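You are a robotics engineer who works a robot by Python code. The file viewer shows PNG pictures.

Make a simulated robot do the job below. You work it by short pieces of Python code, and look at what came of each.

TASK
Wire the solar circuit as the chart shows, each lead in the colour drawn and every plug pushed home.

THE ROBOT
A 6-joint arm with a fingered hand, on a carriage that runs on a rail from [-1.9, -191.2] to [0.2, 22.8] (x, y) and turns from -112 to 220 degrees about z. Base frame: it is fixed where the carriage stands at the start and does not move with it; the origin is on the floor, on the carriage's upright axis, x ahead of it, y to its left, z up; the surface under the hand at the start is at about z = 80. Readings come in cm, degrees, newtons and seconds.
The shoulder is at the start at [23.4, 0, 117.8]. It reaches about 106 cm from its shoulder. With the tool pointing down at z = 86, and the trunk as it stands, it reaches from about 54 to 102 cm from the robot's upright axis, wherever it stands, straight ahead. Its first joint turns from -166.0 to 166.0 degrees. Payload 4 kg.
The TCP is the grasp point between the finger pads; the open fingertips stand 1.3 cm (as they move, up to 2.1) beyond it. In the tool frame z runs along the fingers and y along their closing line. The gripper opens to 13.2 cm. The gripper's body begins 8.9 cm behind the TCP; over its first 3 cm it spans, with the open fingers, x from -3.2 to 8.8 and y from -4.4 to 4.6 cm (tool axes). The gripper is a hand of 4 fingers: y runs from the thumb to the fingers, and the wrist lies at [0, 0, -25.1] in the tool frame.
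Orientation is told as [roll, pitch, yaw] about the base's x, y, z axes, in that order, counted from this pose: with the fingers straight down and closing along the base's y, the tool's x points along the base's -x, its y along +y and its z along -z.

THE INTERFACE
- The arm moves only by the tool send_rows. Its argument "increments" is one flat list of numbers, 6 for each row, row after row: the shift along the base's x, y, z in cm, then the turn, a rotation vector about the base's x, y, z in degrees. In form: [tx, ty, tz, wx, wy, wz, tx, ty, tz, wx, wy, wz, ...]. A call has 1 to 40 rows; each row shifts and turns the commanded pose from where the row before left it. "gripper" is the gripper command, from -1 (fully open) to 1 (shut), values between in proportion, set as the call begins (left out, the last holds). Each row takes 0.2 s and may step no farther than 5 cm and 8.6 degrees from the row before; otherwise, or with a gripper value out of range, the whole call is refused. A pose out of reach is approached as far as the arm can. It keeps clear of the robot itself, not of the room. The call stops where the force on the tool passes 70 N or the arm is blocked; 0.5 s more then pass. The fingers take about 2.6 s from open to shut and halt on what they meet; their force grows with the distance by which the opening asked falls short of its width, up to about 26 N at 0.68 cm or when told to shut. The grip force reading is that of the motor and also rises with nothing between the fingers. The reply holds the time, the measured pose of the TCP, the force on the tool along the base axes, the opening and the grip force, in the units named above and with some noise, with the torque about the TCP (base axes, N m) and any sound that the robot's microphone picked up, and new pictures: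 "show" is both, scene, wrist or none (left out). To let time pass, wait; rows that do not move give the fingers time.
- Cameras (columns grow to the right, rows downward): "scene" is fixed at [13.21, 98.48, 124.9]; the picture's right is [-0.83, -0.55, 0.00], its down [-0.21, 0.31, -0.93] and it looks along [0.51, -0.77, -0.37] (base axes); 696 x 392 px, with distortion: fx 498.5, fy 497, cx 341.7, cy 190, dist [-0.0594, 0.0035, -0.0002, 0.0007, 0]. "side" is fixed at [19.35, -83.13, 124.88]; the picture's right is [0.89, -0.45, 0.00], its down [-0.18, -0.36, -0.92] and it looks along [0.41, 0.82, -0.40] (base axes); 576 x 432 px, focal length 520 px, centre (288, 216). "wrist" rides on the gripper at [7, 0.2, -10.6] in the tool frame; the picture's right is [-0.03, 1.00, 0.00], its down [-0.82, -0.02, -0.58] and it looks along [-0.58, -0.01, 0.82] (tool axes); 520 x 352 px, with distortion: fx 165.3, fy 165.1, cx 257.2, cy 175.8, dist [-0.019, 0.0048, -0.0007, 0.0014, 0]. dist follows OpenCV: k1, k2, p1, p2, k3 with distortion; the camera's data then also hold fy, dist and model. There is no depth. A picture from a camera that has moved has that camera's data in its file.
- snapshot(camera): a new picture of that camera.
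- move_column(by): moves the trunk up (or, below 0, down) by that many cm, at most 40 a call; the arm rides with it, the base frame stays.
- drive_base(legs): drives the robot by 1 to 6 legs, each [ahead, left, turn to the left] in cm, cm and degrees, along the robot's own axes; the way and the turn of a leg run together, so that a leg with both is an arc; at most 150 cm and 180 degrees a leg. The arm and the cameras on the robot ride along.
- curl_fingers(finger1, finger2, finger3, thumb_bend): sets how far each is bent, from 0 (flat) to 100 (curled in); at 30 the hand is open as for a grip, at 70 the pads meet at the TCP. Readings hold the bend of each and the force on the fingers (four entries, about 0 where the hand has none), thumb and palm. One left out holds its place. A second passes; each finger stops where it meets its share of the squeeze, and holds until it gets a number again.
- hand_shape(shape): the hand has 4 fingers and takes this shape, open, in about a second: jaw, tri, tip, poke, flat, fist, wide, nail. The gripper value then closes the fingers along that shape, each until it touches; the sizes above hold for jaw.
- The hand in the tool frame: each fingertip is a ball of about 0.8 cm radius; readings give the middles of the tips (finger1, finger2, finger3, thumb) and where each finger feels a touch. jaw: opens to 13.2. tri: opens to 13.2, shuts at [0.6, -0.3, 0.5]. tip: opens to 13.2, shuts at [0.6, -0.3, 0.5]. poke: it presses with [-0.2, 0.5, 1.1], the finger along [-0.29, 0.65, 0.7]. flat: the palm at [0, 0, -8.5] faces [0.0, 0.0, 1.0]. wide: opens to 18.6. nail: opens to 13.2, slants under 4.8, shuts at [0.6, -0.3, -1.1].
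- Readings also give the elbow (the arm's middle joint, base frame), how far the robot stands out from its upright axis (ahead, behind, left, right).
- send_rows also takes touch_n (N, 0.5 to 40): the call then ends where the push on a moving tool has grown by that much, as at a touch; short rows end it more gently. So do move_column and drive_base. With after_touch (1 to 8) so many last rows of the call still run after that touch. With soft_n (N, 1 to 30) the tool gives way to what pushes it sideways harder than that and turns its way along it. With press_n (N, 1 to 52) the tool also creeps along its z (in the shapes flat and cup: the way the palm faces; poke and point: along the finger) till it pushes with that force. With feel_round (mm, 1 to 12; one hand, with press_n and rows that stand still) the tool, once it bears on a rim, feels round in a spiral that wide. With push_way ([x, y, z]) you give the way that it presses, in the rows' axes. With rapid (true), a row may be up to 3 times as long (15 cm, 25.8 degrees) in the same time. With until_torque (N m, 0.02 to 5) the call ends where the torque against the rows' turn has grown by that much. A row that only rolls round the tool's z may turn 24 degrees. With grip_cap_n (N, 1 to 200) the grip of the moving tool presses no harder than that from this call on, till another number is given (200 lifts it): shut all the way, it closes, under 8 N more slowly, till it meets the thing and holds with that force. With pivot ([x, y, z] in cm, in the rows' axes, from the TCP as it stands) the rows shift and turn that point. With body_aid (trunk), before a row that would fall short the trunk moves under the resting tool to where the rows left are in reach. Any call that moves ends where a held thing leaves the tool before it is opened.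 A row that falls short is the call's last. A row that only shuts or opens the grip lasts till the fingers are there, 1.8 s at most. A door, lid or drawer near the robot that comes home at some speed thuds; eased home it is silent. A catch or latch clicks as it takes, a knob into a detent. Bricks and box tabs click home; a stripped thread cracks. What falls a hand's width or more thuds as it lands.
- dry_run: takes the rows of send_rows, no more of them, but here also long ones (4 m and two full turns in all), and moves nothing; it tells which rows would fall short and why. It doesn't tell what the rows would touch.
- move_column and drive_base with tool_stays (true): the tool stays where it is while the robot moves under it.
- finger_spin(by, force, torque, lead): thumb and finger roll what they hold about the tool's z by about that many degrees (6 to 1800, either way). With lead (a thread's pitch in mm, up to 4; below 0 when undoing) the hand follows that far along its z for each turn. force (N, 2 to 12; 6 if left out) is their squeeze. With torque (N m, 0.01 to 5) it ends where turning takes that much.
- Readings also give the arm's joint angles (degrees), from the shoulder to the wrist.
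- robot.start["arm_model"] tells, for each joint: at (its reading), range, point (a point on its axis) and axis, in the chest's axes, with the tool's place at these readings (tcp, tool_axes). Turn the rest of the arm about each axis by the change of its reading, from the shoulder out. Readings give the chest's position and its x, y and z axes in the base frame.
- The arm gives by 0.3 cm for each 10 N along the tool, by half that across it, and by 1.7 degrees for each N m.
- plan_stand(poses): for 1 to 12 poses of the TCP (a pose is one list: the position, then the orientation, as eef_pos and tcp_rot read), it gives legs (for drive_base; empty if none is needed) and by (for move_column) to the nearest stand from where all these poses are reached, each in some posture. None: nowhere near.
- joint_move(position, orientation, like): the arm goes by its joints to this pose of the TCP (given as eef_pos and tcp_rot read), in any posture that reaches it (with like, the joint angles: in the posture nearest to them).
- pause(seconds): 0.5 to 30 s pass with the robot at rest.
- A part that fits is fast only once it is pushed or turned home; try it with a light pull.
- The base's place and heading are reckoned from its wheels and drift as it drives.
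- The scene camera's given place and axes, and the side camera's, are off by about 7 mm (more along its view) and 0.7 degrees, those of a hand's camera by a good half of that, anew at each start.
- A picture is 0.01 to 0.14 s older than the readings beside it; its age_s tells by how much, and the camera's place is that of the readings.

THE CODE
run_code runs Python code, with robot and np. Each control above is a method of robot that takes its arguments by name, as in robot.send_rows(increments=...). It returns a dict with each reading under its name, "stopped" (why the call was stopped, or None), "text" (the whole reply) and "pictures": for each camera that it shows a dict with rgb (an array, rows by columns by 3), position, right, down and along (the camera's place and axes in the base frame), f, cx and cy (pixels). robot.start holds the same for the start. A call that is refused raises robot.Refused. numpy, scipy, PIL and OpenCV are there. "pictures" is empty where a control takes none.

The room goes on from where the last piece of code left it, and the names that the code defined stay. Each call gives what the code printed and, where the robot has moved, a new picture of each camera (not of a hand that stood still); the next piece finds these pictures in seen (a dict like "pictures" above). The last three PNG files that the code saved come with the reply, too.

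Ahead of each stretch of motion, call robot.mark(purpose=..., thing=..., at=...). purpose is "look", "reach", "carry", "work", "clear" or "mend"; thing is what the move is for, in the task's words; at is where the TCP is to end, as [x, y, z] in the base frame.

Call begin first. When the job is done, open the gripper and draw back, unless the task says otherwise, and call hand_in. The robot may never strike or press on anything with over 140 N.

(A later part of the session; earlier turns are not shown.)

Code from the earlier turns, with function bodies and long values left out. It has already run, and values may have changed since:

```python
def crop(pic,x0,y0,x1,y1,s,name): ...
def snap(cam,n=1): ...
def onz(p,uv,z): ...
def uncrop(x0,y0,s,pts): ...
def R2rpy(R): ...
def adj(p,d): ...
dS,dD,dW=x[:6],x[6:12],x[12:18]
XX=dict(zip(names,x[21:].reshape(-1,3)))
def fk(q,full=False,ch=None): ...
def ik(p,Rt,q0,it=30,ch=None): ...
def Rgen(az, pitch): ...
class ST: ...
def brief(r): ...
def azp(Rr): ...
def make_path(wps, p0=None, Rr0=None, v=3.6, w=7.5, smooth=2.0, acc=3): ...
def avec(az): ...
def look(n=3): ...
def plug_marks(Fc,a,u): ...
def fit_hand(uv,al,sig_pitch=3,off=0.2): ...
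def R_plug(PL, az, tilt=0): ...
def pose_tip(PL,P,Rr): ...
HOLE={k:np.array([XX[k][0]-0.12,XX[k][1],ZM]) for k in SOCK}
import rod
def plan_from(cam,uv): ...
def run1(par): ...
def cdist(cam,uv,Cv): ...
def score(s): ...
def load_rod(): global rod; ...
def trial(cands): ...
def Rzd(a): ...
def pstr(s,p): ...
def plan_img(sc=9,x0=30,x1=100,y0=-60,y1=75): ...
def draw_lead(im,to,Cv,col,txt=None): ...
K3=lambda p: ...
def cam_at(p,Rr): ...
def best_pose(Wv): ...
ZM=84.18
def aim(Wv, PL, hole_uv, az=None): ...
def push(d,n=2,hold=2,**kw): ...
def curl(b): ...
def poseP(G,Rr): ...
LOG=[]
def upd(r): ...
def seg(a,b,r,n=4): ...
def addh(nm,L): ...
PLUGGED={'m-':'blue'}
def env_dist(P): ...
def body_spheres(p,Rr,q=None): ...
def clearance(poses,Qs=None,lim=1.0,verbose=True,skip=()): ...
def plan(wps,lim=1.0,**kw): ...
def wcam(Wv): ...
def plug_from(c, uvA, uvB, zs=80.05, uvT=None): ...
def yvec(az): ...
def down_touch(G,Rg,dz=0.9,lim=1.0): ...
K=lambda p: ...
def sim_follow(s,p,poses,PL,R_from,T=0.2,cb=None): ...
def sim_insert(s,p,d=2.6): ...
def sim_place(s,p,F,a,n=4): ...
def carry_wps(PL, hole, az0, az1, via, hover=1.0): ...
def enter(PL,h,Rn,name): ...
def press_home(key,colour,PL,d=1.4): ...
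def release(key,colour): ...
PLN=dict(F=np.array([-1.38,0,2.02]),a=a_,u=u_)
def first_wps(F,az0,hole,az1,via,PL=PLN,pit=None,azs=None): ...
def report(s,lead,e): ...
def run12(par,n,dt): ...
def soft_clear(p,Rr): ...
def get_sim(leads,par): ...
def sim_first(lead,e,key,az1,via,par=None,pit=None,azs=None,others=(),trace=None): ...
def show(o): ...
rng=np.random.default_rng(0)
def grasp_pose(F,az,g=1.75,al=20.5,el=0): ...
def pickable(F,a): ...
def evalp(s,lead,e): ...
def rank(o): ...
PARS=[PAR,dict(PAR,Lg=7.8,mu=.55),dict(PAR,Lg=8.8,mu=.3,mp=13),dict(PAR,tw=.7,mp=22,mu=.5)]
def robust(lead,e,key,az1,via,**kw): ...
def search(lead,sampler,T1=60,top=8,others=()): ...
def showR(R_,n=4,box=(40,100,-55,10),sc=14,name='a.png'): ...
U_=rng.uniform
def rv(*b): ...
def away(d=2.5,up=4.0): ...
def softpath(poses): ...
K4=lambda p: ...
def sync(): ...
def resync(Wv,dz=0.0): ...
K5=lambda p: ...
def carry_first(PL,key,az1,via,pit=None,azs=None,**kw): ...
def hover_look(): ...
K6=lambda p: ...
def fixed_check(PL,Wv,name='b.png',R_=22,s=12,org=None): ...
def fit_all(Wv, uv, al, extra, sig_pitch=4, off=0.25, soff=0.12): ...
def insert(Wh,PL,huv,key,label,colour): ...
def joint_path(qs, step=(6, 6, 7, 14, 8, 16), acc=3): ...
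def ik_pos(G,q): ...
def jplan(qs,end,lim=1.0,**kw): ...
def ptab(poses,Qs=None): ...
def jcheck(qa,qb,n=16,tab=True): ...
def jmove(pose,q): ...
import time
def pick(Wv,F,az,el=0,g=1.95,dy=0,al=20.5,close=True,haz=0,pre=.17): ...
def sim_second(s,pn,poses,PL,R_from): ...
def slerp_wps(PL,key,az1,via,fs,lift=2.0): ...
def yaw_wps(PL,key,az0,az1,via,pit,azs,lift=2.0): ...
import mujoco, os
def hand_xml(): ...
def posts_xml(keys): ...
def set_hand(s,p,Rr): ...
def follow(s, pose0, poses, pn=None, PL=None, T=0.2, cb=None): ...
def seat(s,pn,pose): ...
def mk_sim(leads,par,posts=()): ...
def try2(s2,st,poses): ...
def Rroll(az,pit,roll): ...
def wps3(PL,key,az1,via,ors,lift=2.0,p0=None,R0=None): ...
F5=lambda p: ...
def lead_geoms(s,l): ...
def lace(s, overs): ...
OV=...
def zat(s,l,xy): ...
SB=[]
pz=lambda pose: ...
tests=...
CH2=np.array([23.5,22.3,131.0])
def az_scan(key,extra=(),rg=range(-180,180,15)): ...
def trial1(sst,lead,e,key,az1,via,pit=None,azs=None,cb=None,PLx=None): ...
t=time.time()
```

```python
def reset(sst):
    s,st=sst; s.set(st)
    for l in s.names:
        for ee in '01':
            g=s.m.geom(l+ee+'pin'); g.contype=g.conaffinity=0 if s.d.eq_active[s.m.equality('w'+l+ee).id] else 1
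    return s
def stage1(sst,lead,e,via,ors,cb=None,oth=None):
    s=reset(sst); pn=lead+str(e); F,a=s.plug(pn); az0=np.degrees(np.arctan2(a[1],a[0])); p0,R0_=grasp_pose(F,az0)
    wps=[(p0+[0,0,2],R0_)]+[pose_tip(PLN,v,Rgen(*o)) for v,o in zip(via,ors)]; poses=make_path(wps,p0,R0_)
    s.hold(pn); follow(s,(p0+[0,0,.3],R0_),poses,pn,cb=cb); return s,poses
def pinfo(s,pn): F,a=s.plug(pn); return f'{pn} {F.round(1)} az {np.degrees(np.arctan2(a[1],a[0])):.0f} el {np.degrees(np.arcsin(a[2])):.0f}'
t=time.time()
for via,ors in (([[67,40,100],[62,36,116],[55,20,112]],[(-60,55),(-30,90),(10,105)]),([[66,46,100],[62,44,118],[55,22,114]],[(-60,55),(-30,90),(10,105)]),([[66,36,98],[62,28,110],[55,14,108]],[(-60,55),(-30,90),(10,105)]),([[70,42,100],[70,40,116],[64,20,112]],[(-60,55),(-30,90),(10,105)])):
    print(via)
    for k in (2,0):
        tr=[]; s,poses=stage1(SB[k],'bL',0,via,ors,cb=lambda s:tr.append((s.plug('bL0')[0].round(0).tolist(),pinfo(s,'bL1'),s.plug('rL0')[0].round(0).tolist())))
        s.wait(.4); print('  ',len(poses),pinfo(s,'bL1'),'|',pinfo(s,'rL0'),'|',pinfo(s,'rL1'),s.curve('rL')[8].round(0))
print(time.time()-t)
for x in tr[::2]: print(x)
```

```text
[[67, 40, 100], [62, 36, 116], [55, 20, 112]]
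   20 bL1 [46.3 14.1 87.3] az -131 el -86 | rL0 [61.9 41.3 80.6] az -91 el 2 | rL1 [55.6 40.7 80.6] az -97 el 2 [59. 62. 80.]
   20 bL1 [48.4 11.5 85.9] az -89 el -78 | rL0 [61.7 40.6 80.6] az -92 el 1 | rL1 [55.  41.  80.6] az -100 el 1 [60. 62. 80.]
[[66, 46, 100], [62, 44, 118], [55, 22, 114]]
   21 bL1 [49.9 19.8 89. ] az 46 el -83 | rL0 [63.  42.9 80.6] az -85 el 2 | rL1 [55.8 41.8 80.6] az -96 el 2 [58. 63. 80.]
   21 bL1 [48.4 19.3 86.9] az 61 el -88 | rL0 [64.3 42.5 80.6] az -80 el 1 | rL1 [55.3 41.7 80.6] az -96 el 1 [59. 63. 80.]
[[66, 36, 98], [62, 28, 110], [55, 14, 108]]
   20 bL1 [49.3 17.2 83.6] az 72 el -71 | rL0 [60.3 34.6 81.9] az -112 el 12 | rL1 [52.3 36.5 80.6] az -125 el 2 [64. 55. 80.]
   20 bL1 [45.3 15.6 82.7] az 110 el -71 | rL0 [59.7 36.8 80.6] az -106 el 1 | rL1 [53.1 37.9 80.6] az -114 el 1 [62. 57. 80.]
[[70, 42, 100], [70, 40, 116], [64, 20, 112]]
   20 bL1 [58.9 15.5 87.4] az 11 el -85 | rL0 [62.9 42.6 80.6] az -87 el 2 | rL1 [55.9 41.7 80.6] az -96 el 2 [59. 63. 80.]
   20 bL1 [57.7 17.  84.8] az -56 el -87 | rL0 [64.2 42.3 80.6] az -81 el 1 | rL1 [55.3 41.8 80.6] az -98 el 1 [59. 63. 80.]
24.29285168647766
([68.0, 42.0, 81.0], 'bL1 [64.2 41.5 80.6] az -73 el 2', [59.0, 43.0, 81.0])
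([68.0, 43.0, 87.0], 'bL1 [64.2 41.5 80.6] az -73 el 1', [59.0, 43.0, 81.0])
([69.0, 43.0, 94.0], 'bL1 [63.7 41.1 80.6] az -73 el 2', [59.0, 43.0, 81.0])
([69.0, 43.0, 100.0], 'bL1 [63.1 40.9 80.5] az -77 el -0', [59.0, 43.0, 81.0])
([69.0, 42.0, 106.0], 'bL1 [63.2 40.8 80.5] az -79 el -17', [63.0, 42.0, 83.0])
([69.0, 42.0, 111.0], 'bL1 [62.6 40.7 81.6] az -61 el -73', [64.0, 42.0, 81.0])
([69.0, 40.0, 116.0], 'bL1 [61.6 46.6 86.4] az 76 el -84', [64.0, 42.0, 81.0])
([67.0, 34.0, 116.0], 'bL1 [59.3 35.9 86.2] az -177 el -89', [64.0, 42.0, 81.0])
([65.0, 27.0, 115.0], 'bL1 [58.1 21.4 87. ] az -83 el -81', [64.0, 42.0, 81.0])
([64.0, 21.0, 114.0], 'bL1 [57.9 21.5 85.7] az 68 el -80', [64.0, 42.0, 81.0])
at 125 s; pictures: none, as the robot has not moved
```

```python
def mk_set(leads,overs=None,pars=None):
    out=[]
    for par in pars or PARS:
        s=mk_sim(leads,par,list(PLUGGED))
        if overs: lace(s,overs)
        out.append((s,s.state()))
    return out
def trial(sst,lead,e,key,az1,via,pit=None,azs=None,cb=None,full=False,v=3.6):
    s=reset(sst); pn=lead+str(e); F,a=s.plug(pn); az0=np.degrees(np.arctan2(a[1],a[0]))
    (p0,R0_),wps=first_wps(F,az0,HOLE[key],az1,via,pit=pit,azs=azs); poses=make_path(wps,p0,R0_,v=v)
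    s.hold(pn); follow(s,(p0+[0,0,.3],R0_),poses,pn,cb=cb); s.wait(.5)
    if full: seat(s,pn,poses[-1])
    else: set_hand(s,[0,0,200],np.eye(3)); sim_insert(s,pn)
    PLUGGED[key]='x'; o=evalp(s,lead,e); del PLUGGED[key]; o['n']=len(poses)
    o['oth']=[pinfo(s,l+ee) for l in s.names if l!=lead for ee in '01']; o['Co']={l:s.curve(l) for l in s.names if l!=lead}
    return o
def rank(o):
    flat=min(abs(o['F'][2]-z) for z in (80.55,84.65,86.15))
    return min(o['clr'][0],2.5)+0.3*min(o['soft'],2)-max(0,-o['el']-8)*.2-max(0,o['el']-3)*.4-max(0,flat-.3)*2
def search2(SS,lead,sampler,T1=120,O=None):
    O=[] if O is None else O; t=time.time()
    while time.time()-t<T1:
        c=sampler(); os_=[]
        for sst in SS:
            os_.append(trial(sst,lead,**c))
            if rank(os_[-1])<0.8: break
        sc=[rank(o) for o in os_]+[-2]*(len(SS)-len(os_)); O.append((np.mean(sc)+.5*min(sc)-.03*os_[0]['n'],c,os_,os_[0]['n']))
    O.sort(key=lambda a:-a[0]); print(len(O),'tried; all good',sum(len(o[2])==len(SS) and rank(o[2][-1])>.8 for o in O)); return O
S1=mk_set(['bL'])
def samp():
    az1=float(rng.choice([90,105,120])); 
    return dict(e=0,key='snd-',az1=az1,via=[[66,46,100],[63,42,117],rv((50,70),(8,30),(104,116)),rv((46,62),(-10,6),(90,102))],pit=[55,90,105,110],azs=[-60,-25,25,az1-20])
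OB=search2(S1,'bL',samp,170); showR(OB,5,(38,85,-35,45),13)
```

```text
144 tried; all good 0
0 -1.97 {'e': 0, 'key': 'snd-', 'az1': 120.0, 'via': [[66, 46, 100], [63, 42, 117], [54.2, 21.0, 111.7], [47.8, 3.2, 95.6]], 'pit': [55, 90, 105, 110], 'azs': [-60, -25, 25, 100.0]} 38
     F [49.37 11.17 84.66] az 106 el 0 clr (0.62, 'box9') soft 4.4 apex [59.97 -5.8  86.45]
     F [51.36 15.63 84.68] az 94 el 1 clr (0.56, 'box9') soft 6.5 apex [58.72 -3.12 86.29]
     F [49.65  4.79 84.66] az 117 el 0 clr (0.46, 'box11') soft -0.6 apex [ 62.26 -11.52  85.88]
1 -2.44 {'e': 0, 'key': 'snd-', 'az1': 90.0, 'via': [[66, 46, 100], [63, 42, 117], [64.0, 28.2, 104.5], [56.0, 5.2, 97.5]], 'pit': [55, 90, 105, 110], 'azs': [-60, -25, 25, 70.0]} 36
     F [64.17 41.41 80.59] az -73 el 1 clr (6.46, 'box0') soft 60.1 apex [58.78 61.27 80.17]
     F [46.85 -5.57 84.66] az 149 el 0 clr (-1.0, 'box11') soft 1.5 apex [ 64.27 -15.05  87.3 ]
2 -2.65 {'e': 0, 'key': 'snd-', 'az1': 90.0, 'via': [[66, 46, 100], [63, 42, 117], [63.5, 25.3, 115.6], [58.5, -5.7, 94.3]], 'pit': [55, 90, 105, 110], 'azs': [-60, -25, 25, 70.0]} 37
     F [59.92 10.73 85.96] az 85 el 5 clr (3.43, 'box11') soft 3.4 apex [63.39 -9.17 87.35]
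     F [60.11 11.73 85.46] az 88 el -1 clr (-0.16, 'box9') soft 3.4 apex [63.42 -8.56 87.43]
3 -2.91 {'e': 0, 'key': 'snd-', 'az1': 105.0, 'via': [[66, 46, 100], [63, 42, 117], [60.5, 11.8, 110.1], [60.2, 3.1, 100.6]], 'pit': [55, 90, 105, 110], 'azs': [-60, -25, 25, 85.0]} 39
     F [57.32 10.   86.03] az 94 el 7 clr (2.81, 'box11') soft 2.5 apex [63.54 -9.22 87.1 ]
     F [57.2  11.66 85.32] az 89 el -4 clr (-0.26, 'box9') soft 5.5 apex [61.19 -8.43 85.1 ]
4 -2.99 {'e': 0, 'key': 'snd-', 'az1': 120.0, 'via': [[66, 46, 100], [63, 42, 117], [69.8, 16.6, 113.6], [59.2, -2.5, 99.5]], 'pit': [55, 90, 105, 110], 'azs': [-60, -25, 25, 100.0]} 38
     F [65.44  2.95 84.69] az 72 el -16 clr (1.86, 'plug fB') soft 5.4 apex [ 63.24 -17.38  88.48]
     F [61.92 11.58 85.47] az 83 el -0 clr (-0.06, 'box9') soft 3.6 apex [63.38 -9.14 85.99]
at 125 s; pictures: a.png
```

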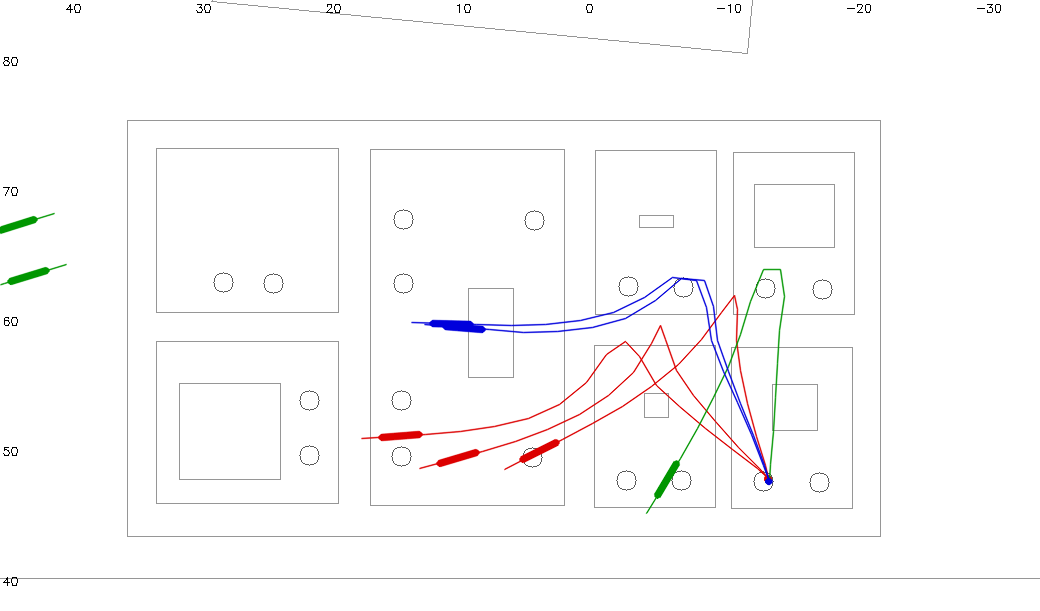

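```python
def pickable(F,a,al=24):
    az=np.degrees(np.arctan2(a[1],a[0])); el=np.degrees(np.arcsin(a[2])); p,Rr=grasp_pose(F,az,el=el,al=al,g=1.9)
    P,rr,nm=body_spheres(p,Rr); w=p-25.1*Rr[:,2]; P=np.r_[P,[w]]; rr=np.r_[rr,5.2]
    zs=F[2]-0.55; worst=(9,'')
    for k,d in env_dist(P).items():
        top=80 if k=='table' else (rod.BOXES[int(k[3:])][2][1] if k.startswith('box') else 99)
        if top<zs+0.25: continue
        d=(d-rr).min()
        if d<worst[0]: worst=(round(float(d),2),k)
    return az,el,worst,w
def edge_margin(F,a):
    c=F-1.5*a; best=-3
    for b in [rod.BOXES[i] for i in (1,2,3,4,5,6,7,8,14)]:
        if abs(F[2]-.55-b[2][1])<0.6: best=max(best,min(c[0]-b[0][0],b[0][1]-c[0],c[1]-b[1][0],b[1][1]-c[1]))
    return best
def rank(o):
    a=avec(o['az']); flat=min(abs(o['F'][2]-z) for z in (80.55,84.65,86.15))
    if np.linalg.norm(o['C'][0]-o['C'][-1])<5.5 or not o.get('ok',True): return -3
    return max(-3,min(o['clr'][0],1.5)+0.15*min(o['soft'],2)+0.4*min(edge_margin(o['F'],a),2.5)-max(0,-o['el']-6)*.15-max(0,o['el']-3)*.3-max(0,flat-.3)*2)
import multiprocessing as mp
def _job(a):
    c,thr=a; os_=[]
    for sst in _SS:
        o=trial(sst,_lead,**c); o['ok']=bool(min(np.linalg.norm(o['C'][i][:2]-HOLE[c['key']][:2]) for i in (0,-1))<2); os_.append(o)
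        if rank(o)<thr: break
    sc=[rank(o) for o in os_]+[-2]*(len(_SS)-len(os_)); return (np.mean(sc)+.5*min(sc)-.02*os_[0]['n'],c,os_,os_[0]['n'])
def psearch(SS,lead,cands,T1=150,O=None,thr=1.0):
    global _SS,_lead
    _SS,_lead=SS,lead; O=[] if O is None else O; t=time.time(); n=0; q=mp.get_context('fork').Queue()
    def work(k):
        for c in cands[k::2]:
            if time.time()-t>T1: break
            q.put(_job((c,thr)))
        q.put(None)
    ps=[mp.get_context('fork').Process(target=work,args=(k,)) for k in range(2)]
    for p_ in ps: p_.start()
    done=0
    while done<2:
        x=q.get(timeout=120)
        if x is None: done+=1
        else: O.append(x); n+=1
    for p_ in ps: p_.join()
    O.sort(key=lambda a:-a[0]); print(n,'tried; all good',sum(len(o[2])==len(SS) and rank(o[2][-1])>thr for o in O)); return O
def samp():
    key=str(rng.choice(['snd-','lamp+'])); az1=float(rng.choice([60,90,120] if key=='snd-' else [-90,-60,15,90,120])); 
    return dict(e=0,key=key,az1=az1,via=[[66,46,100],[63,42,117],rv((50,76),(18,36),(100,112)),rv((48,66),(-4,14),(90,100))],pit=[55,90,105,110],azs=[-70+(az1+70)*f for f in (.08,.3,.6,.9)])
OB=psearch(S1,'bL',[samp() for _ in range(600)],200); showR(OB,6,(38,85,-35,45),13)
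```

```text
304 tried; all good 1
0 2.34 {'e': 0, 'key': 'lamp+', 'az1': -60.0, 'via': [[66, 46, 100], [63, 42, 117], [59.4, 25.0, 100.2], [57.8, -1.9, 96.5]], 'pit': [55, 90, 105, 110], 'azs': [-69.2, -67.0, -64.0, -61.0]} 33
     F [55.96 20.97 84.64] az 85 el -0 clr (1.49, 'box9') soft 11.2 apex [59.38  0.64 84.08]
     F [58.01 21.03 84.67] az 76 el 0 clr (1.56, 'box9') soft 11.3 apex [51.43  1.13 84.27]
     F [52.64 20.63 84.62] az 97 el -0 clr (1.7, 'box9') soft 11.5 apex [59.42  1.   84.35]
     F [50.68 16.3  84.65] az 116 el -2 clr (1.82, 'box9') soft 8.7 apex [60.14 -1.93 83.38]
1 -0.89 {'e': 0, 'key': 'lamp+', 'az1': 120.0, 'via': [[66, 46, 100], [63, 42, 117], [59.3, 29.7, 110.9], [58.5, 2.8, 91.8]], 'pit': [55, 90, 105, 110], 'azs': [-54.8, -13.0, 44.0, 101.0]} 37
     F [58.32 15.59 84.64] az 89 el -6 clr (1.24, 'box9') soft 8.7 apex [61.32 -4.66 85.17]
     F [56.97 17.09 84.59] az 96 el -5 clr (2.05, 'box9') soft 9.1 apex [61.85 -2.92 86.29]
     F [56.66 12.66 84.75] az 93 el -10 clr (0.06, 'box9') soft 7.9 apex [61.61 -7.14 85.55]
2 -1.01 {'e': 0, 'key': 'lamp+', 'az1': 120.0, 'via': [[66, 46, 100], [63, 42, 117], [56.5, 30.4, 106.7], [53.7, 5.3, 93.5]], 'pit': [55, 90, 105, 110], 'azs': [-54.8, -13.0, 44.0, 101.0]} 36
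     F [54.83 15.22 84.64] az 99 el -6 clr (1.35, 'box9') soft 8.3 apex [61.3 -4.3 85.1]
     F [44.89  6.01 84.67] az 141 el 0 clr (1.35, 'box11') soft 5.4 apex [62.64 -4.24 86.57]
     F [53.21 11.37 84.62] az 103 el 0 clr (-0.72, 'box9') soft 3.0 apex [61.71 -7.38 85.73]
3 -1.05 {'e': 0, 'key': 'lamp+', 'az1': 90.0, 'via': [[66, 46, 100], [63, 42, 117], [60.7, 20.9, 109.6], [64.3, 7.7, 94.7]], 'pit': [55, 90, 105, 110], 'azs': [-57.2, -22.0, 26.0, 74.0]} 35
     F [59.17 14.77 84.65] az 84 el -7 clr (0.76, 'box9') soft 8.7 apex [61.06 -5.51 84.75]
     F [58.4  17.42 84.57] az 91 el -6 clr (2.01, 'box9') soft 9.5 apex [61.9  -2.81 86.29]
     F [61.07 12.58 84.75] az 81 el -10 clr (-0.06, 'box9') soft 8.1 apex [62.24 -7.8  86.27]
4 -1.10 {'e': 0, 'key': 'lamp+', 'az1': -60.0, 'via': [[66, 46, 100], [63, 42, 117], [58.6, 18.1, 108.0], [56.7, -3.0, 95.4]], 'pit': [55, 90, 105, 110], 'azs': [-69.2, -67.0, -64.0, -61.0]} 32
     F [48.29 16.65 84.6 ] az 119 el 0 clr (1.52, 'box9') soft 9.2 apex [60.04 -0.56 83.89]
     F [57.45 18.77 84.46] az 59 el 1 clr (1.37, 'box9') soft 11.7 apex [42.5   6.48 85.98]
     F [52.46 23.88 86.23] az 83 el 6 clr (7.5, 'plug lamp+') soft 13.6 apex [55.59  3.17 84.59]
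5 -1.37 {'e': 0, 'key': 'lamp+', 'az1': 90.0, 'via': [[66, 46, 100], [63, 42, 117], [56.1, 20.0, 108.6], [52.8, 13.3, 94.8]], 'pit': [55, 90, 105, 110], 'azs': [-57.2, -22.0, 26.0, 74.0]} 35
     F [55.   13.93 84.64] az 94 el 0 clr (0.17, 'box9') soft 5.4 apex [61.68 -5.23 85.68]
     F [50.85 18.93 84.45] az 100 el 1 clr (2.14, 'box9') soft 10.3 apex [59.66  1.03 86.5 ]
     F [52.09  8.26 84.65] az 108 el 0 clr (-0.69, 'box9') soft 0.9 apex [ 61.66 -10.09  85.85]
at 125 s; pictures: a.png
```

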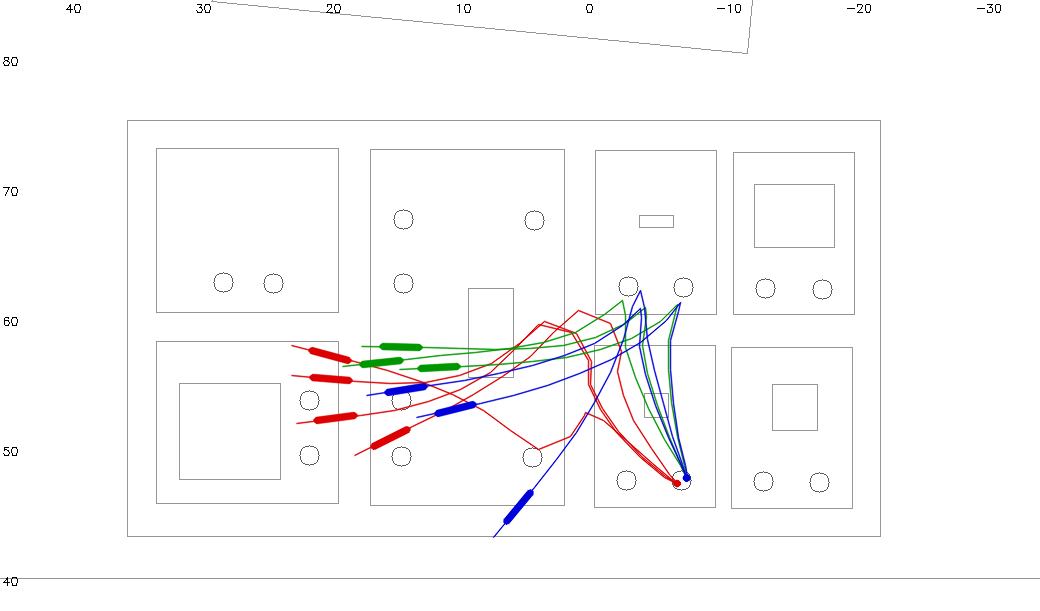

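```python
def legs(p0,R0_,key,az1,via,pit,azs,PLx=PLN,stop=None,v=3.6,v2=3.0):
    wps=[(p0+[0,0,2.0],R0_)]+[pose_tip(PLx,x,Rgen(a,b)) for x,a,b in zip(via,azs,pit)]; Ri=R_plug(PLx,az1)
    wps+=[pose_tip(PLx,HOLE[key]+[0,0,3.0],Ri),pose_tip(PLx,HOLE[key]+[0,0,1.0],Ri)]
    if stop is None: return [make_path(wps,p0,R0_,v=v)]
    return [make_path(wps[:stop+2],p0,R0_,v=v),make_path(wps[stop+2:],*wps[stop+1],v=v2)]
def trial(sst,lead,e,key,az1,via,pit,azs,cb=None,full=False,**kw):
    s=reset(sst); pn=lead+str(e); F,a=s.plug(pn); az0=np.degrees(np.arctan2(a[1],a[0])); p0,R0_=grasp_pose(F,az0)
    L=legs(p0,R0_,key,az1,via,pit,azs,**kw); s.hold(pn); last=(p0+[0,0,.3],R0_)
    for i,poses in enumerate(L):
        follow(s,last,poses,pn,cb=cb); last=poses[-1]; s.wait(.5 if i==len(L)-1 else 1.5)
    if full: seat(s,pn,last)
    else: set_hand(s,[0,0,200],np.eye(3)); sim_insert(s,pn)
    PLUGGED[key]='x'; o=evalp(s,lead,e); del PLUGGED[key]; o['n']=sum(map(len,L))
    o['oth']=[pinfo(s,l+ee) for l in s.names if l!=lead for ee in '01']; o['Co']={l:s.curve(l) for l in s.names if l!=lead}
    return o
def samp():
    az1=float(rng.choice([-90,-75,-60])); x=U_(50,72)
    via=[[66,46,100],[round(62+(x-60)*.3,1),40,117],rv((x-3,x+3),(16,28),(103,113)),rv(((x+48)/2-3,(x+48)/2+3),(-2,10),(91,101)),rv((46,52),(-15,-7),(88,90))]
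    return dict(e=0,key='lamp+',az1=az1,via=via,pit=[55,95,110,110,110],azs=[-70,-70,az1,az1,az1],stop=1)
OB2=psearch(S1,'bL',[samp() for _ in range(600)],280); showR(OB2,8,(38,85,-35,45),13)
```

```text
370 tried; all good 4
0 2.56 {'e': 0, 'key': 'lamp+', 'az1': -60.0, 'via': [[66, 46, 100], [62.2, 40, 117], [60.7, 26.2, 109.3], [56.2, 8.1, 97.7], [48.1, -7.2, 89.8]], 'pit': [55, 95, 110, 110, 110], 'azs': [-70, -70, -60.0, -60.0, -60.0], 'stop': 1} 37
     F [50.48  9.91 84.71] az 54 el 1 clr (3.93, 'box9') soft 10.1 apex [36.13 -4.44 81.64]
     F [53.66 14.81 84.68] az 101 el 0 clr (0.7, 'box9') soft 5.8 apex [59.72 -5.15 83.23]
     F [51.04  3.97 84.73] az 46 el 2 clr (1.09, 'plug lamp+') soft 10.3 apex [35.46 -9.7  82.63]
     F [49.72 15.06 84.65] az 116 el -0 clr (1.4, 'box9') soft 7.2 apex [60.08 -2.99 83.25]
1 1.98 {'e': 0, 'key': 'lamp+', 'az1': -60.0, 'via': [[66, 46, 100], [61.7, 40, 117], [58.4, 22.1, 107.8], [53.6, 10.0, 96.3], [47.7, -9.7, 88.6]], 'pit': [55, 95, 110, 110, 110], 'azs': [-70, -70, -60.0, -60.0, -60.0], 'stop': 1} 38
     F [48.86  7.71 84.91] az 58 el 6 clr (2.85, 'plug lamp+') soft 8.9 apex [36.25 -8.3  80.94]
     F [45.91 14.64 84.65] az 129 el 0 clr (2.01, 'box9') soft 9.5 apex [59.91 -0.78 83.78]
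     F [50.09  3.92 84.8 ] az 50 el 4 clr (0.94, 'plug lamp+') soft 9.7 apex [ 35.67 -10.94  82.59]
     F [48.3  14.89 84.64] az 120 el 0 clr (1.6, 'box9') soft 7.8 apex [60.44 -1.99 83.39]
2 1.89 {'e': 0, 'key': 'lamp+', 'az1': -60.0, 'via': [[66, 46, 100], [61.4, 40, 117], [56.3, 23.2, 106.2], [55.6, 3.1, 91.4], [49.9, -7.2, 88.2]], 'pit': [55, 95, 110, 110, 110], 'azs': [-70, -70, -60.0, -60.0, -60.0], 'stop': 1} 37
     F [47.81 18.36 84.46] az 100 el -7 clr (4.02, 'box9') soft 10.9 apex [54.99 -0.48 84.42]
     F [52.58 18.71 84.58] az 96 el -1 clr (2.16, 'box9') soft 10.2 apex [59.64 -0.64 83.82]
     F [46.31 16.24 84.63] az 125 el -0 clr (1.82, 'box9') soft 10.1 apex [59.79  0.33 84.17]
     F [51.5  16.92 84.61] az 105 el -0 clr (1.69, 'box9') soft 8.0 apex [60.33 -1.84 83.47]
3 1.49 {'e': 0, 'key': 'lamp+', 'az1': -75.0, 'via': [[66, 46, 100], [61.4, 40, 117], [56.0, 18.9, 107.9], [55.5, 5.1, 94.4], [52.0, -8.0, 88.2]], 'pit': [55, 95, 110, 110, 110], 'azs': [-70, -70, -75.0, -75.0, -75.0], 'stop': 1} 38
     F [53.66 18.83 84.49] az 64 el 1 clr (2.07, 'box9') soft 11.2 apex [39.79  4.66 84.79]
     F [47.77 18.71 84.43] az 106 el -5 clr (3.71, 'box9') soft 12.1 apex [56.98  0.01 86.01]
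     F [51.39  3.26 84.73] az 42 el 2 clr (0.73, 'plug lamp+') soft 10.1 apex [35.13 -9.6  83.  ]
     F [46.83 16.7  84.64] az 105 el 0 clr (3.28, 'box9') soft 8.1 apex [57.69 -0.47 85.11]
4 0.52 {'e': 0, 'key': 'lamp+', 'az1': -60.0, 'via': [[66, 46, 100], [62.5, 40, 117], [59.1, 22.9, 106.9], [55.7, 7.3, 91.9], [46.8, -9.0, 89.3]], 'pit': [55, 95, 110, 110, 110], 'azs': [-70, -70, -60.0, -60.0, -60.0], 'stop': 1} 39
     F [53.9  18.78 84.45] az 59 el 1 clr (2.14, 'box9') soft 12.5 apex [39.73  4.71 84.72]
     F [55.57 18.77 84.43] az 77 el -5 clr (2.15, 'box9') soft 10.7 apex [52.87 -1.33 84.64]
     F [50.93  3.53 84.73] az 47 el 2 clr (0.64, 'plug lamp+') soft 9.8 apex [ 35.58 -10.42  82.67]
     F [57.74 12.6  84.64] az 47 el 0 clr (-0.95, 'box9') soft 10.4 apex [50.69 -3.6  84.27]
5 0.51 {'e': 0, 'key': 'lamp+', 'az1': -75.0, 'via': [[66, 46, 100], [61.5, 40, 117], [58.4, 19.2, 107.0], [51.6, 3.9, 92.4], [50.8, -7.1, 89.1]], 'pit': [55, 95, 110, 110, 110], 'azs': [-70, -70, -75.0, -75.0, -75.0], 'stop': 1} 38
     F [51.96 18.83 84.48] az 65 el 1 clr (3.03, 'box9') soft 11.5 apex [38.98  3.67 84.19]
     F [57.19 22.35 84.64] az 71 el -0 clr (1.34, 'box8') soft 12.6 apex [56.37  1.41 85.16]
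     F [50.49  6.97 84.79] az 49 el 3 clr (2.97, 'plug lamp+') soft 11.1 apex [35.15 -6.8  82.63]
     F [48.35 18.96 84.33] az 94 el -1 clr (-0.36, 'box3') soft 8.8 apex [56.28  0.89 86.17]
6 -0.87 {'e': 0, 'key': 'lamp+', 'az1': -60.0, 'via': [[66, 46, 100], [62.3, 40, 117], [59.0, 25.4, 110.5], [54.9, 6.2, 94.3], [49.9, -7.9, 88.4]], 'pit': [55, 95, 110, 110, 110], 'azs': [-70, -70, -60.0, -60.0, -60.0], 'stop': 1} 37
     F [50.67 10.29 84.7 ] az 54 el 1 clr (3.76, 'box9') soft 10.2 apex [36.2  -3.91 81.74]
     F [49.05 17.92 84.62] az 102 el -1 clr (2.44, 'box9') soft 9.5 apex [56.73 -1.82 84.6 ]
     F [50.13  3.42 84.8 ] az 50 el 4 clr (0.56, 'plug lamp+') soft 9.5 apex [ 35.77 -11.52  82.66]
7 -1.05 {'e': 0, 'key': 'lamp+', 'az1': -75.0, 'via': [[66, 46, 100], [61.2, 40, 117], [58.4, 20.2, 112.0], [55.3, 0.2, 100.9], [50.2, -9.7, 88.7]], 'pit': [55, 95, 110, 110, 110], 'azs': [-70, -70, -75.0, -75.0, -75.0], 'stop': 1} 39
     F [52.24 21.8  84.69] az 85 el -0 clr (2.53, 'box8') soft 11.1 apex [57.19  1.67 84.77]
     F [56.24 22.66 84.63] az 69 el 0 clr (0.91, 'box8') soft 13.2 apex [54.46  2.18 85.73]
     F [50.68  2.67 84.73] az 45 el 3 clr (0.23, 'plug lamp+') soft 9.2 apex [ 35.14 -11.03  83.34]
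at 125 s; pictures: a.png
```

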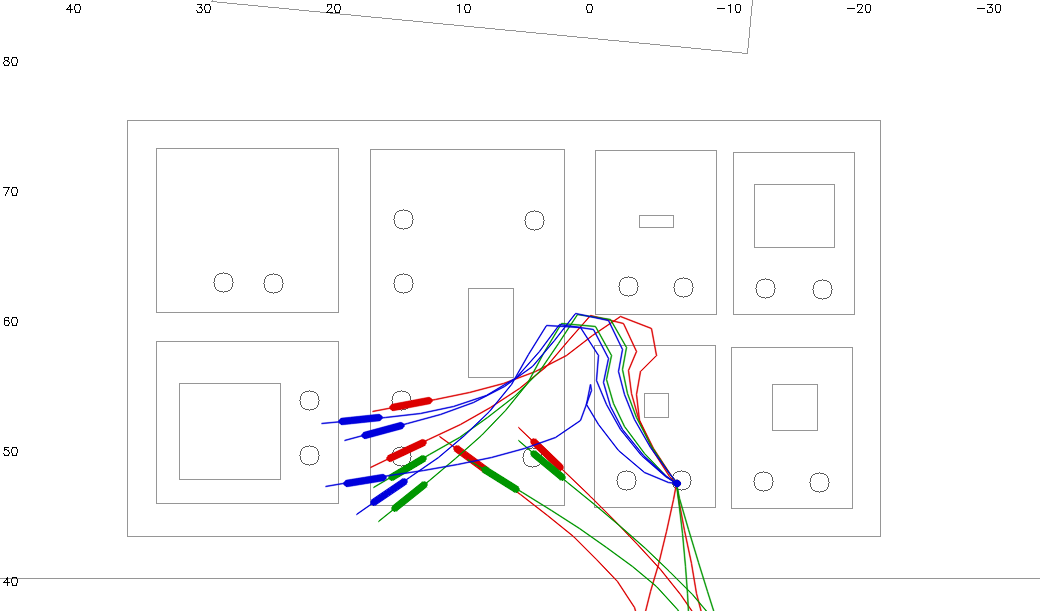

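```python
robot.mark(purpose='clear',thing='yellow plug in meter +',at=[float(x) for x in ST.p+[0,0,13]])
p_b=ST.p.copy()
r=upd(robot.move_column(by=13.0,touch_n=8.0)); brief(r); print(r['chest position'],r['trunk travel left (down, up)'],ST.p-p_b)
D_=adj(snap('side',3),dD); crop(D_,220,130,420,330,5,'d.png'); Wk=look(3)
```

```text
t 133.4 stop None pos [62.72, -12.06, 100.37] rot [0.1, -21.9, -89.9] F [-0.1, 0.0, 0.1] w 2.27 g 0.2 ff [0.0, 0.0, 0.0, 0.0, 0.0, 0.0] q [3.0, 46.5, 0.0, 110.6, 132.5, -30.4, -140.1]
[10.94, -0.02, 130.5] [-62.3, 0.5] [-0.02 -0.04 12.98]
at 133 s; pictures: scene, wrist, side, d.png
```

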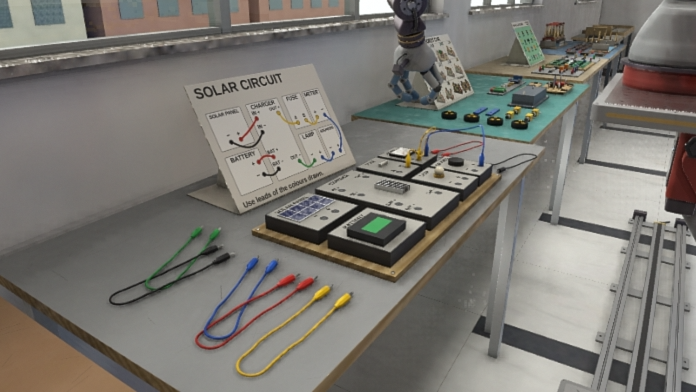

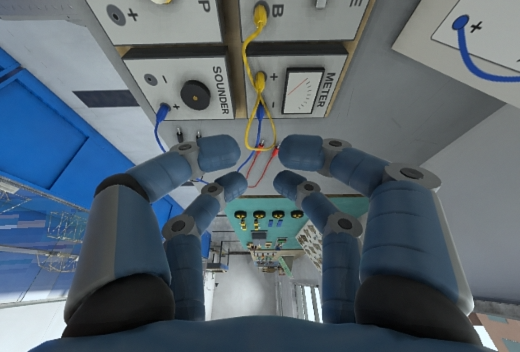

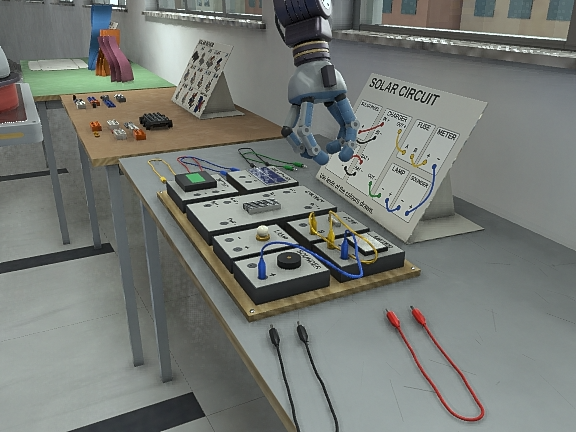

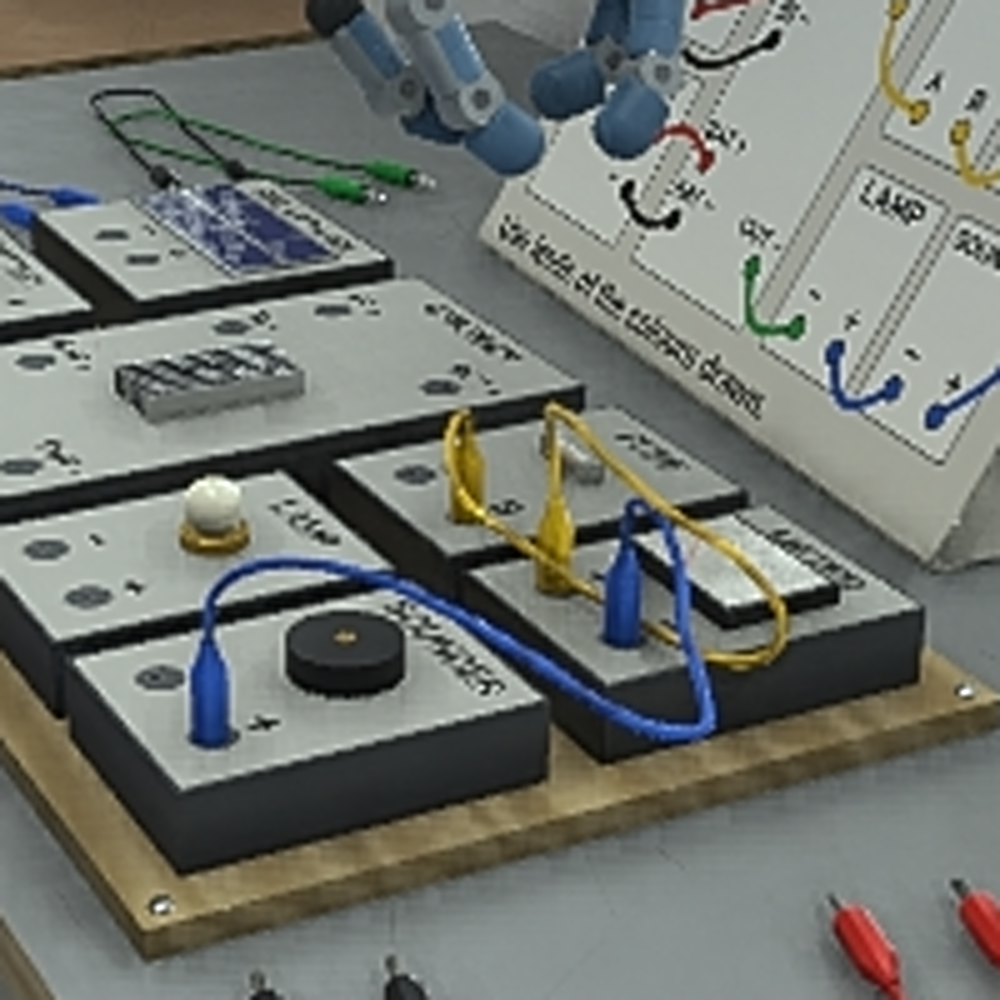

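```python
robot.mark(purpose='reach',thing='left blue lead',at=[float(x) for x in ST.p+[.2,22.3,0]])
p_b=ST.p.copy()
r=upd(robot.drive_base(legs=[[0.2,22.3,0]])); brief(r); print(r['chest position'],r['robot x, y, heading'],r['chest axes'],ST.p-p_b)
Wk2=look(4); crop(Wk2,100,0,420,200,4,'a.png')
```

```text
t 135.3 stop None pos [62.92, 9.97, 100.49] rot [0.1, -21.9, -89.9] F [0.5, 0.5, 0.6] w 2.27 g 0.0 ff [0.0, 0.1, 0.0, 0.0, 0.0, 0.0] q [2.9, 46.5, 0.0, 110.5, 132.6, -30.4, -140.0]
[11.03, 21.7, 130.43] [-0.06, 21.57, 0.0] [[1.0, 0.0022, 0.0], [-0.0022, 1.0, 0.0], [0.0, 0.0, 1.0]] [ 0.2  22.03  0.12]
at 135 s; pictures: scene, wrist, side, a.png
```

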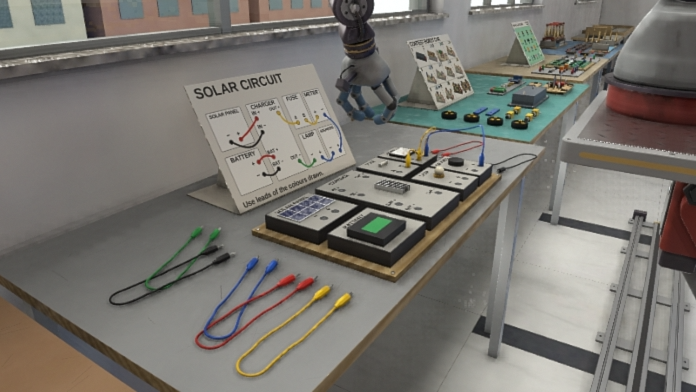

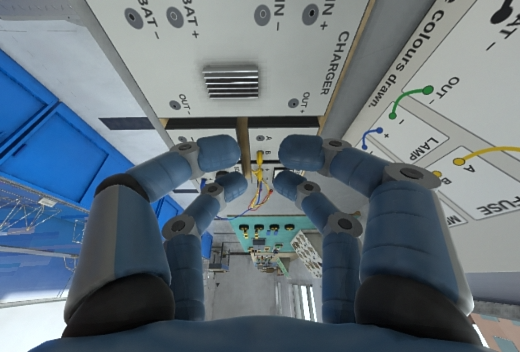

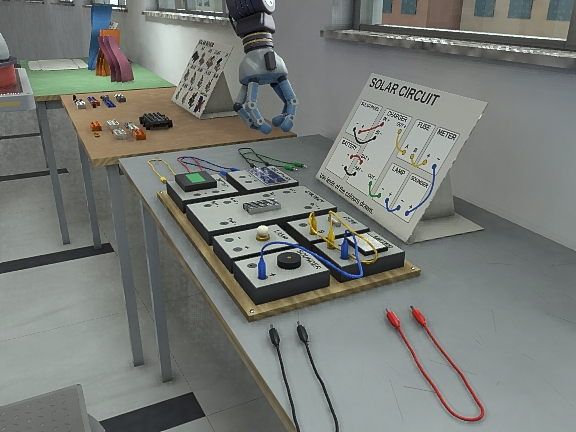

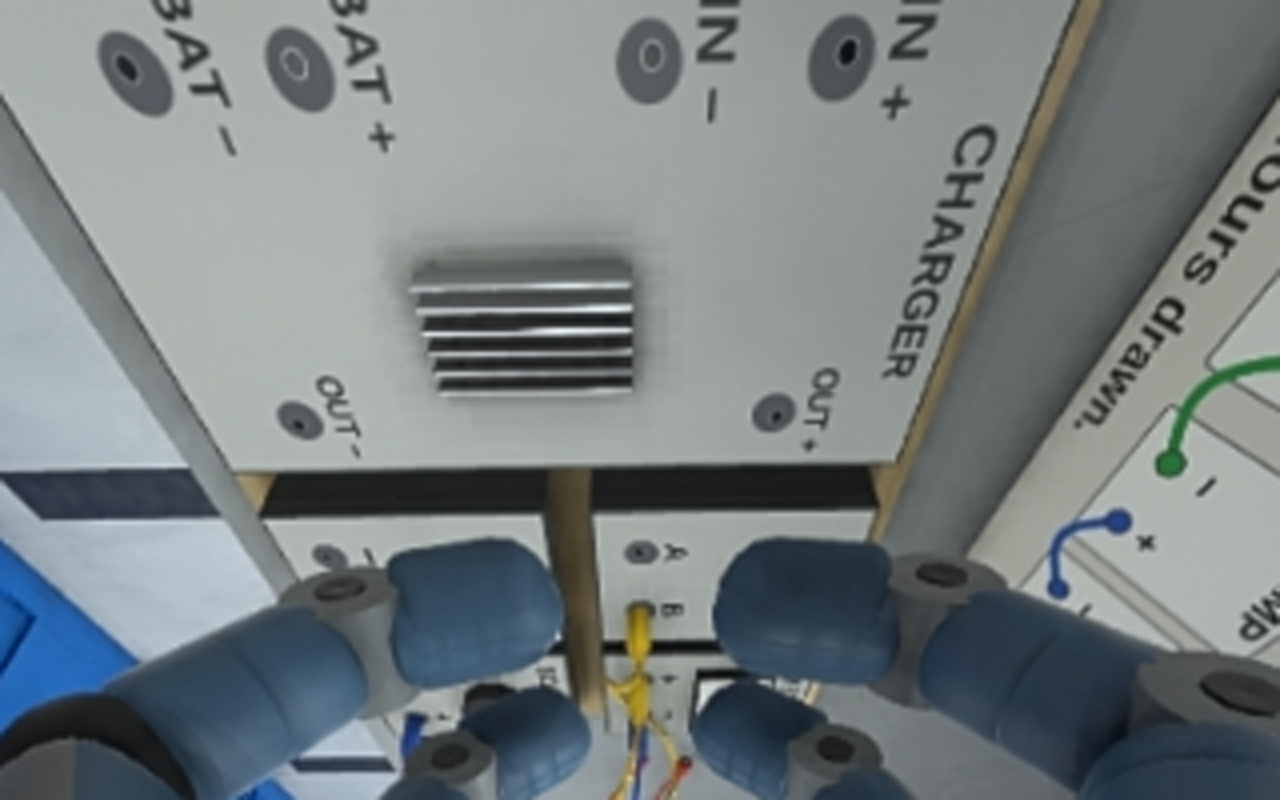

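```python
c=wcam(Wk2); K7=lambda p: uncrop(100,0,4,p)
dd=[]
for k,u,hh in (('cbat-',(135,73),(127,68)),('cbat+',(299,69),(293,63)),('in-',(649,60),(652,55)),('in+',(841,57),(848,52)),('out-',(299,420),(299,424)),('out+',(773,412),(776,413)),('fA',(641,552),(641,551))):
    P=onz(c,K7(u),ZM)[0]; Ph=onz(c,K7(hh),ZM)[0]; print(k,P.round(2),(P[:2]-np.array(XX[k])[:2]).round(2),'hole-HOLE',(Ph-HOLE[k]).round(2)); dd.append(P[:2]-np.array(XX[k])[:2])
print(np.mean(dd,0))
for u in ((413,288),(633,285),(440,394),(632,390)): print('heatsink top',onz(c,K7(u),85.2)[0].round(2))
print(fk(ST.q,ch=ST.chest)[0],ST.p,best_pose(Wk2)[0])
```

```text
cbat- [49.98 14.36 84.18] [-0.04  0.23] hole-HOLE [-0.06  0.33  0.  ]
cbat+ [54.28 14.32 84.18] [-0.07  0.22] hole-HOLE [-0.05  0.34  0.  ]
in- [63.32 14.25 84.18] [-0.02  0.26] hole-HOLE [0.18 0.36 0.  ]
in+ [68.24 14.2  84.18] [-0.01  0.23] hole-HOLE [0.26 0.32 0.  ]
out- [49.86  4.31 84.18] [-0.07  0.25] hole-HOLE [-0.02  0.08  0.  ]
out+ [68.12  4.14 84.18] [-0.01  0.25] hole-HOLE [0.23 0.21 0.  ]
fA [63.03 -3.07 84.18] [-0.03  0.27] hole-HOLE [0.09 0.34 0.  ]
[-0.04  0.24]
heatsink top [55.99  9.41 85.2 ]
heatsink top [62.83  9.3  85.2 ]
heatsink top [55.91  5.85 85.2 ]
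heatsink top [62.74  5.81 85.2 ]
[ 62.93   9.7  100.35] [ 62.92   9.97 100.49] [ 62.95   9.95 100.49]
at 135 s; pictures: none, as the robot has not moved
```

```python
WOFF=np.array([-0.04,0.24,0])
for k in HOLE: HOLE[k]=np.r_[np.array(XX[k])[:2],ZM]+WOFF+([-.05,0,0] if k not in PLUGGED else [-.12,0,0])
_adj0=globals().get('_adj0',adj)
def adj(pic,d):
    q=_adj0(pic,d); q['position']=np.array(q['position'])+WOFF; return q
ST.cp=best_pose(Wk2)[0].copy(); print(azp(ST.cR),azp(best_pose(Wk2)[1]))
Fb=np.array([68.1,42.64,80.6]); azb=-73
hp=grasp_pose(Fb,azb,g=1.95); hp=(hp[0]+[0,0,3],hp[1])
for q0 in ([40,75,50,115,-80,90],[40,75,50,-65,80,-90]): print(ik(*hp,q0,ch=ST.chest,it=80))
for a1 in (-60,-75):
  for q0 in ([-45,50,100,0,40,90],[-45,50,100,120,-40,-60],[-45,50,100,-120,-40,-60],[-45,50,100,170,-40,-60]): print(a1,ik(*pose_tip(PLN,HOLE['lamp+']+[0,0,1],R_plug(PLN,a1)),q0,ch=ST.chest,it=80))
for q0 in ([20,30,100,0,40,170],[20,30,100,150,-40,20]): print(ik(*pose_tip(PLN,[62,40,117],Rgen(-70,95)),q0,ch=ST.chest,it=80))
```

```text
(np.float64(89.90245679500808), np.float64(112.0)) (np.float64(90.28837995159287), np.float64(111.95324534372723))
(array([-42.28,  95.18,  48.99, 122.  , -87.15,  57.99]), True)
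(array([ -42.28,   95.18,   48.99,  -58.  ,   87.15, -122.01]), True)
-60 (array([42.01, 64.05, 94.93,  9.49, 41.  , 99.73]), True)
-60 (array([ 42.01,  64.05,  94.93, 189.49, -40.99, -80.27]), True)
-60 (array([  42.01,   64.05,   94.93, -170.51,  -40.99,  -80.27]), True)
-60 (array([ 42.01,  64.05,  94.93, 189.49, -40.99, -80.27]), True)
-75 (array([ 44.61,  63.36,  97.26,  16.55,  38.44, 105.67]), True)
-75 (array([ 44.62,  63.36,  97.27, 196.55, -38.43, -74.33]), True)
-75 (array([  44.62,   63.35,   97.27, -163.45,  -38.42,  -74.33]), True)
-75 (array([ 44.62,  63.36,  97.27, 196.55, -38.43, -74.33]), True)
(array([-16.25,  26.96, 102.75,   6.44,  50.8 , 172.15]), True)
(array([-16.25,  26.96, 102.76, 186.44, -50.79,  -7.85]), True)
at 135 s; pictures: none, as the robot has not moved
```

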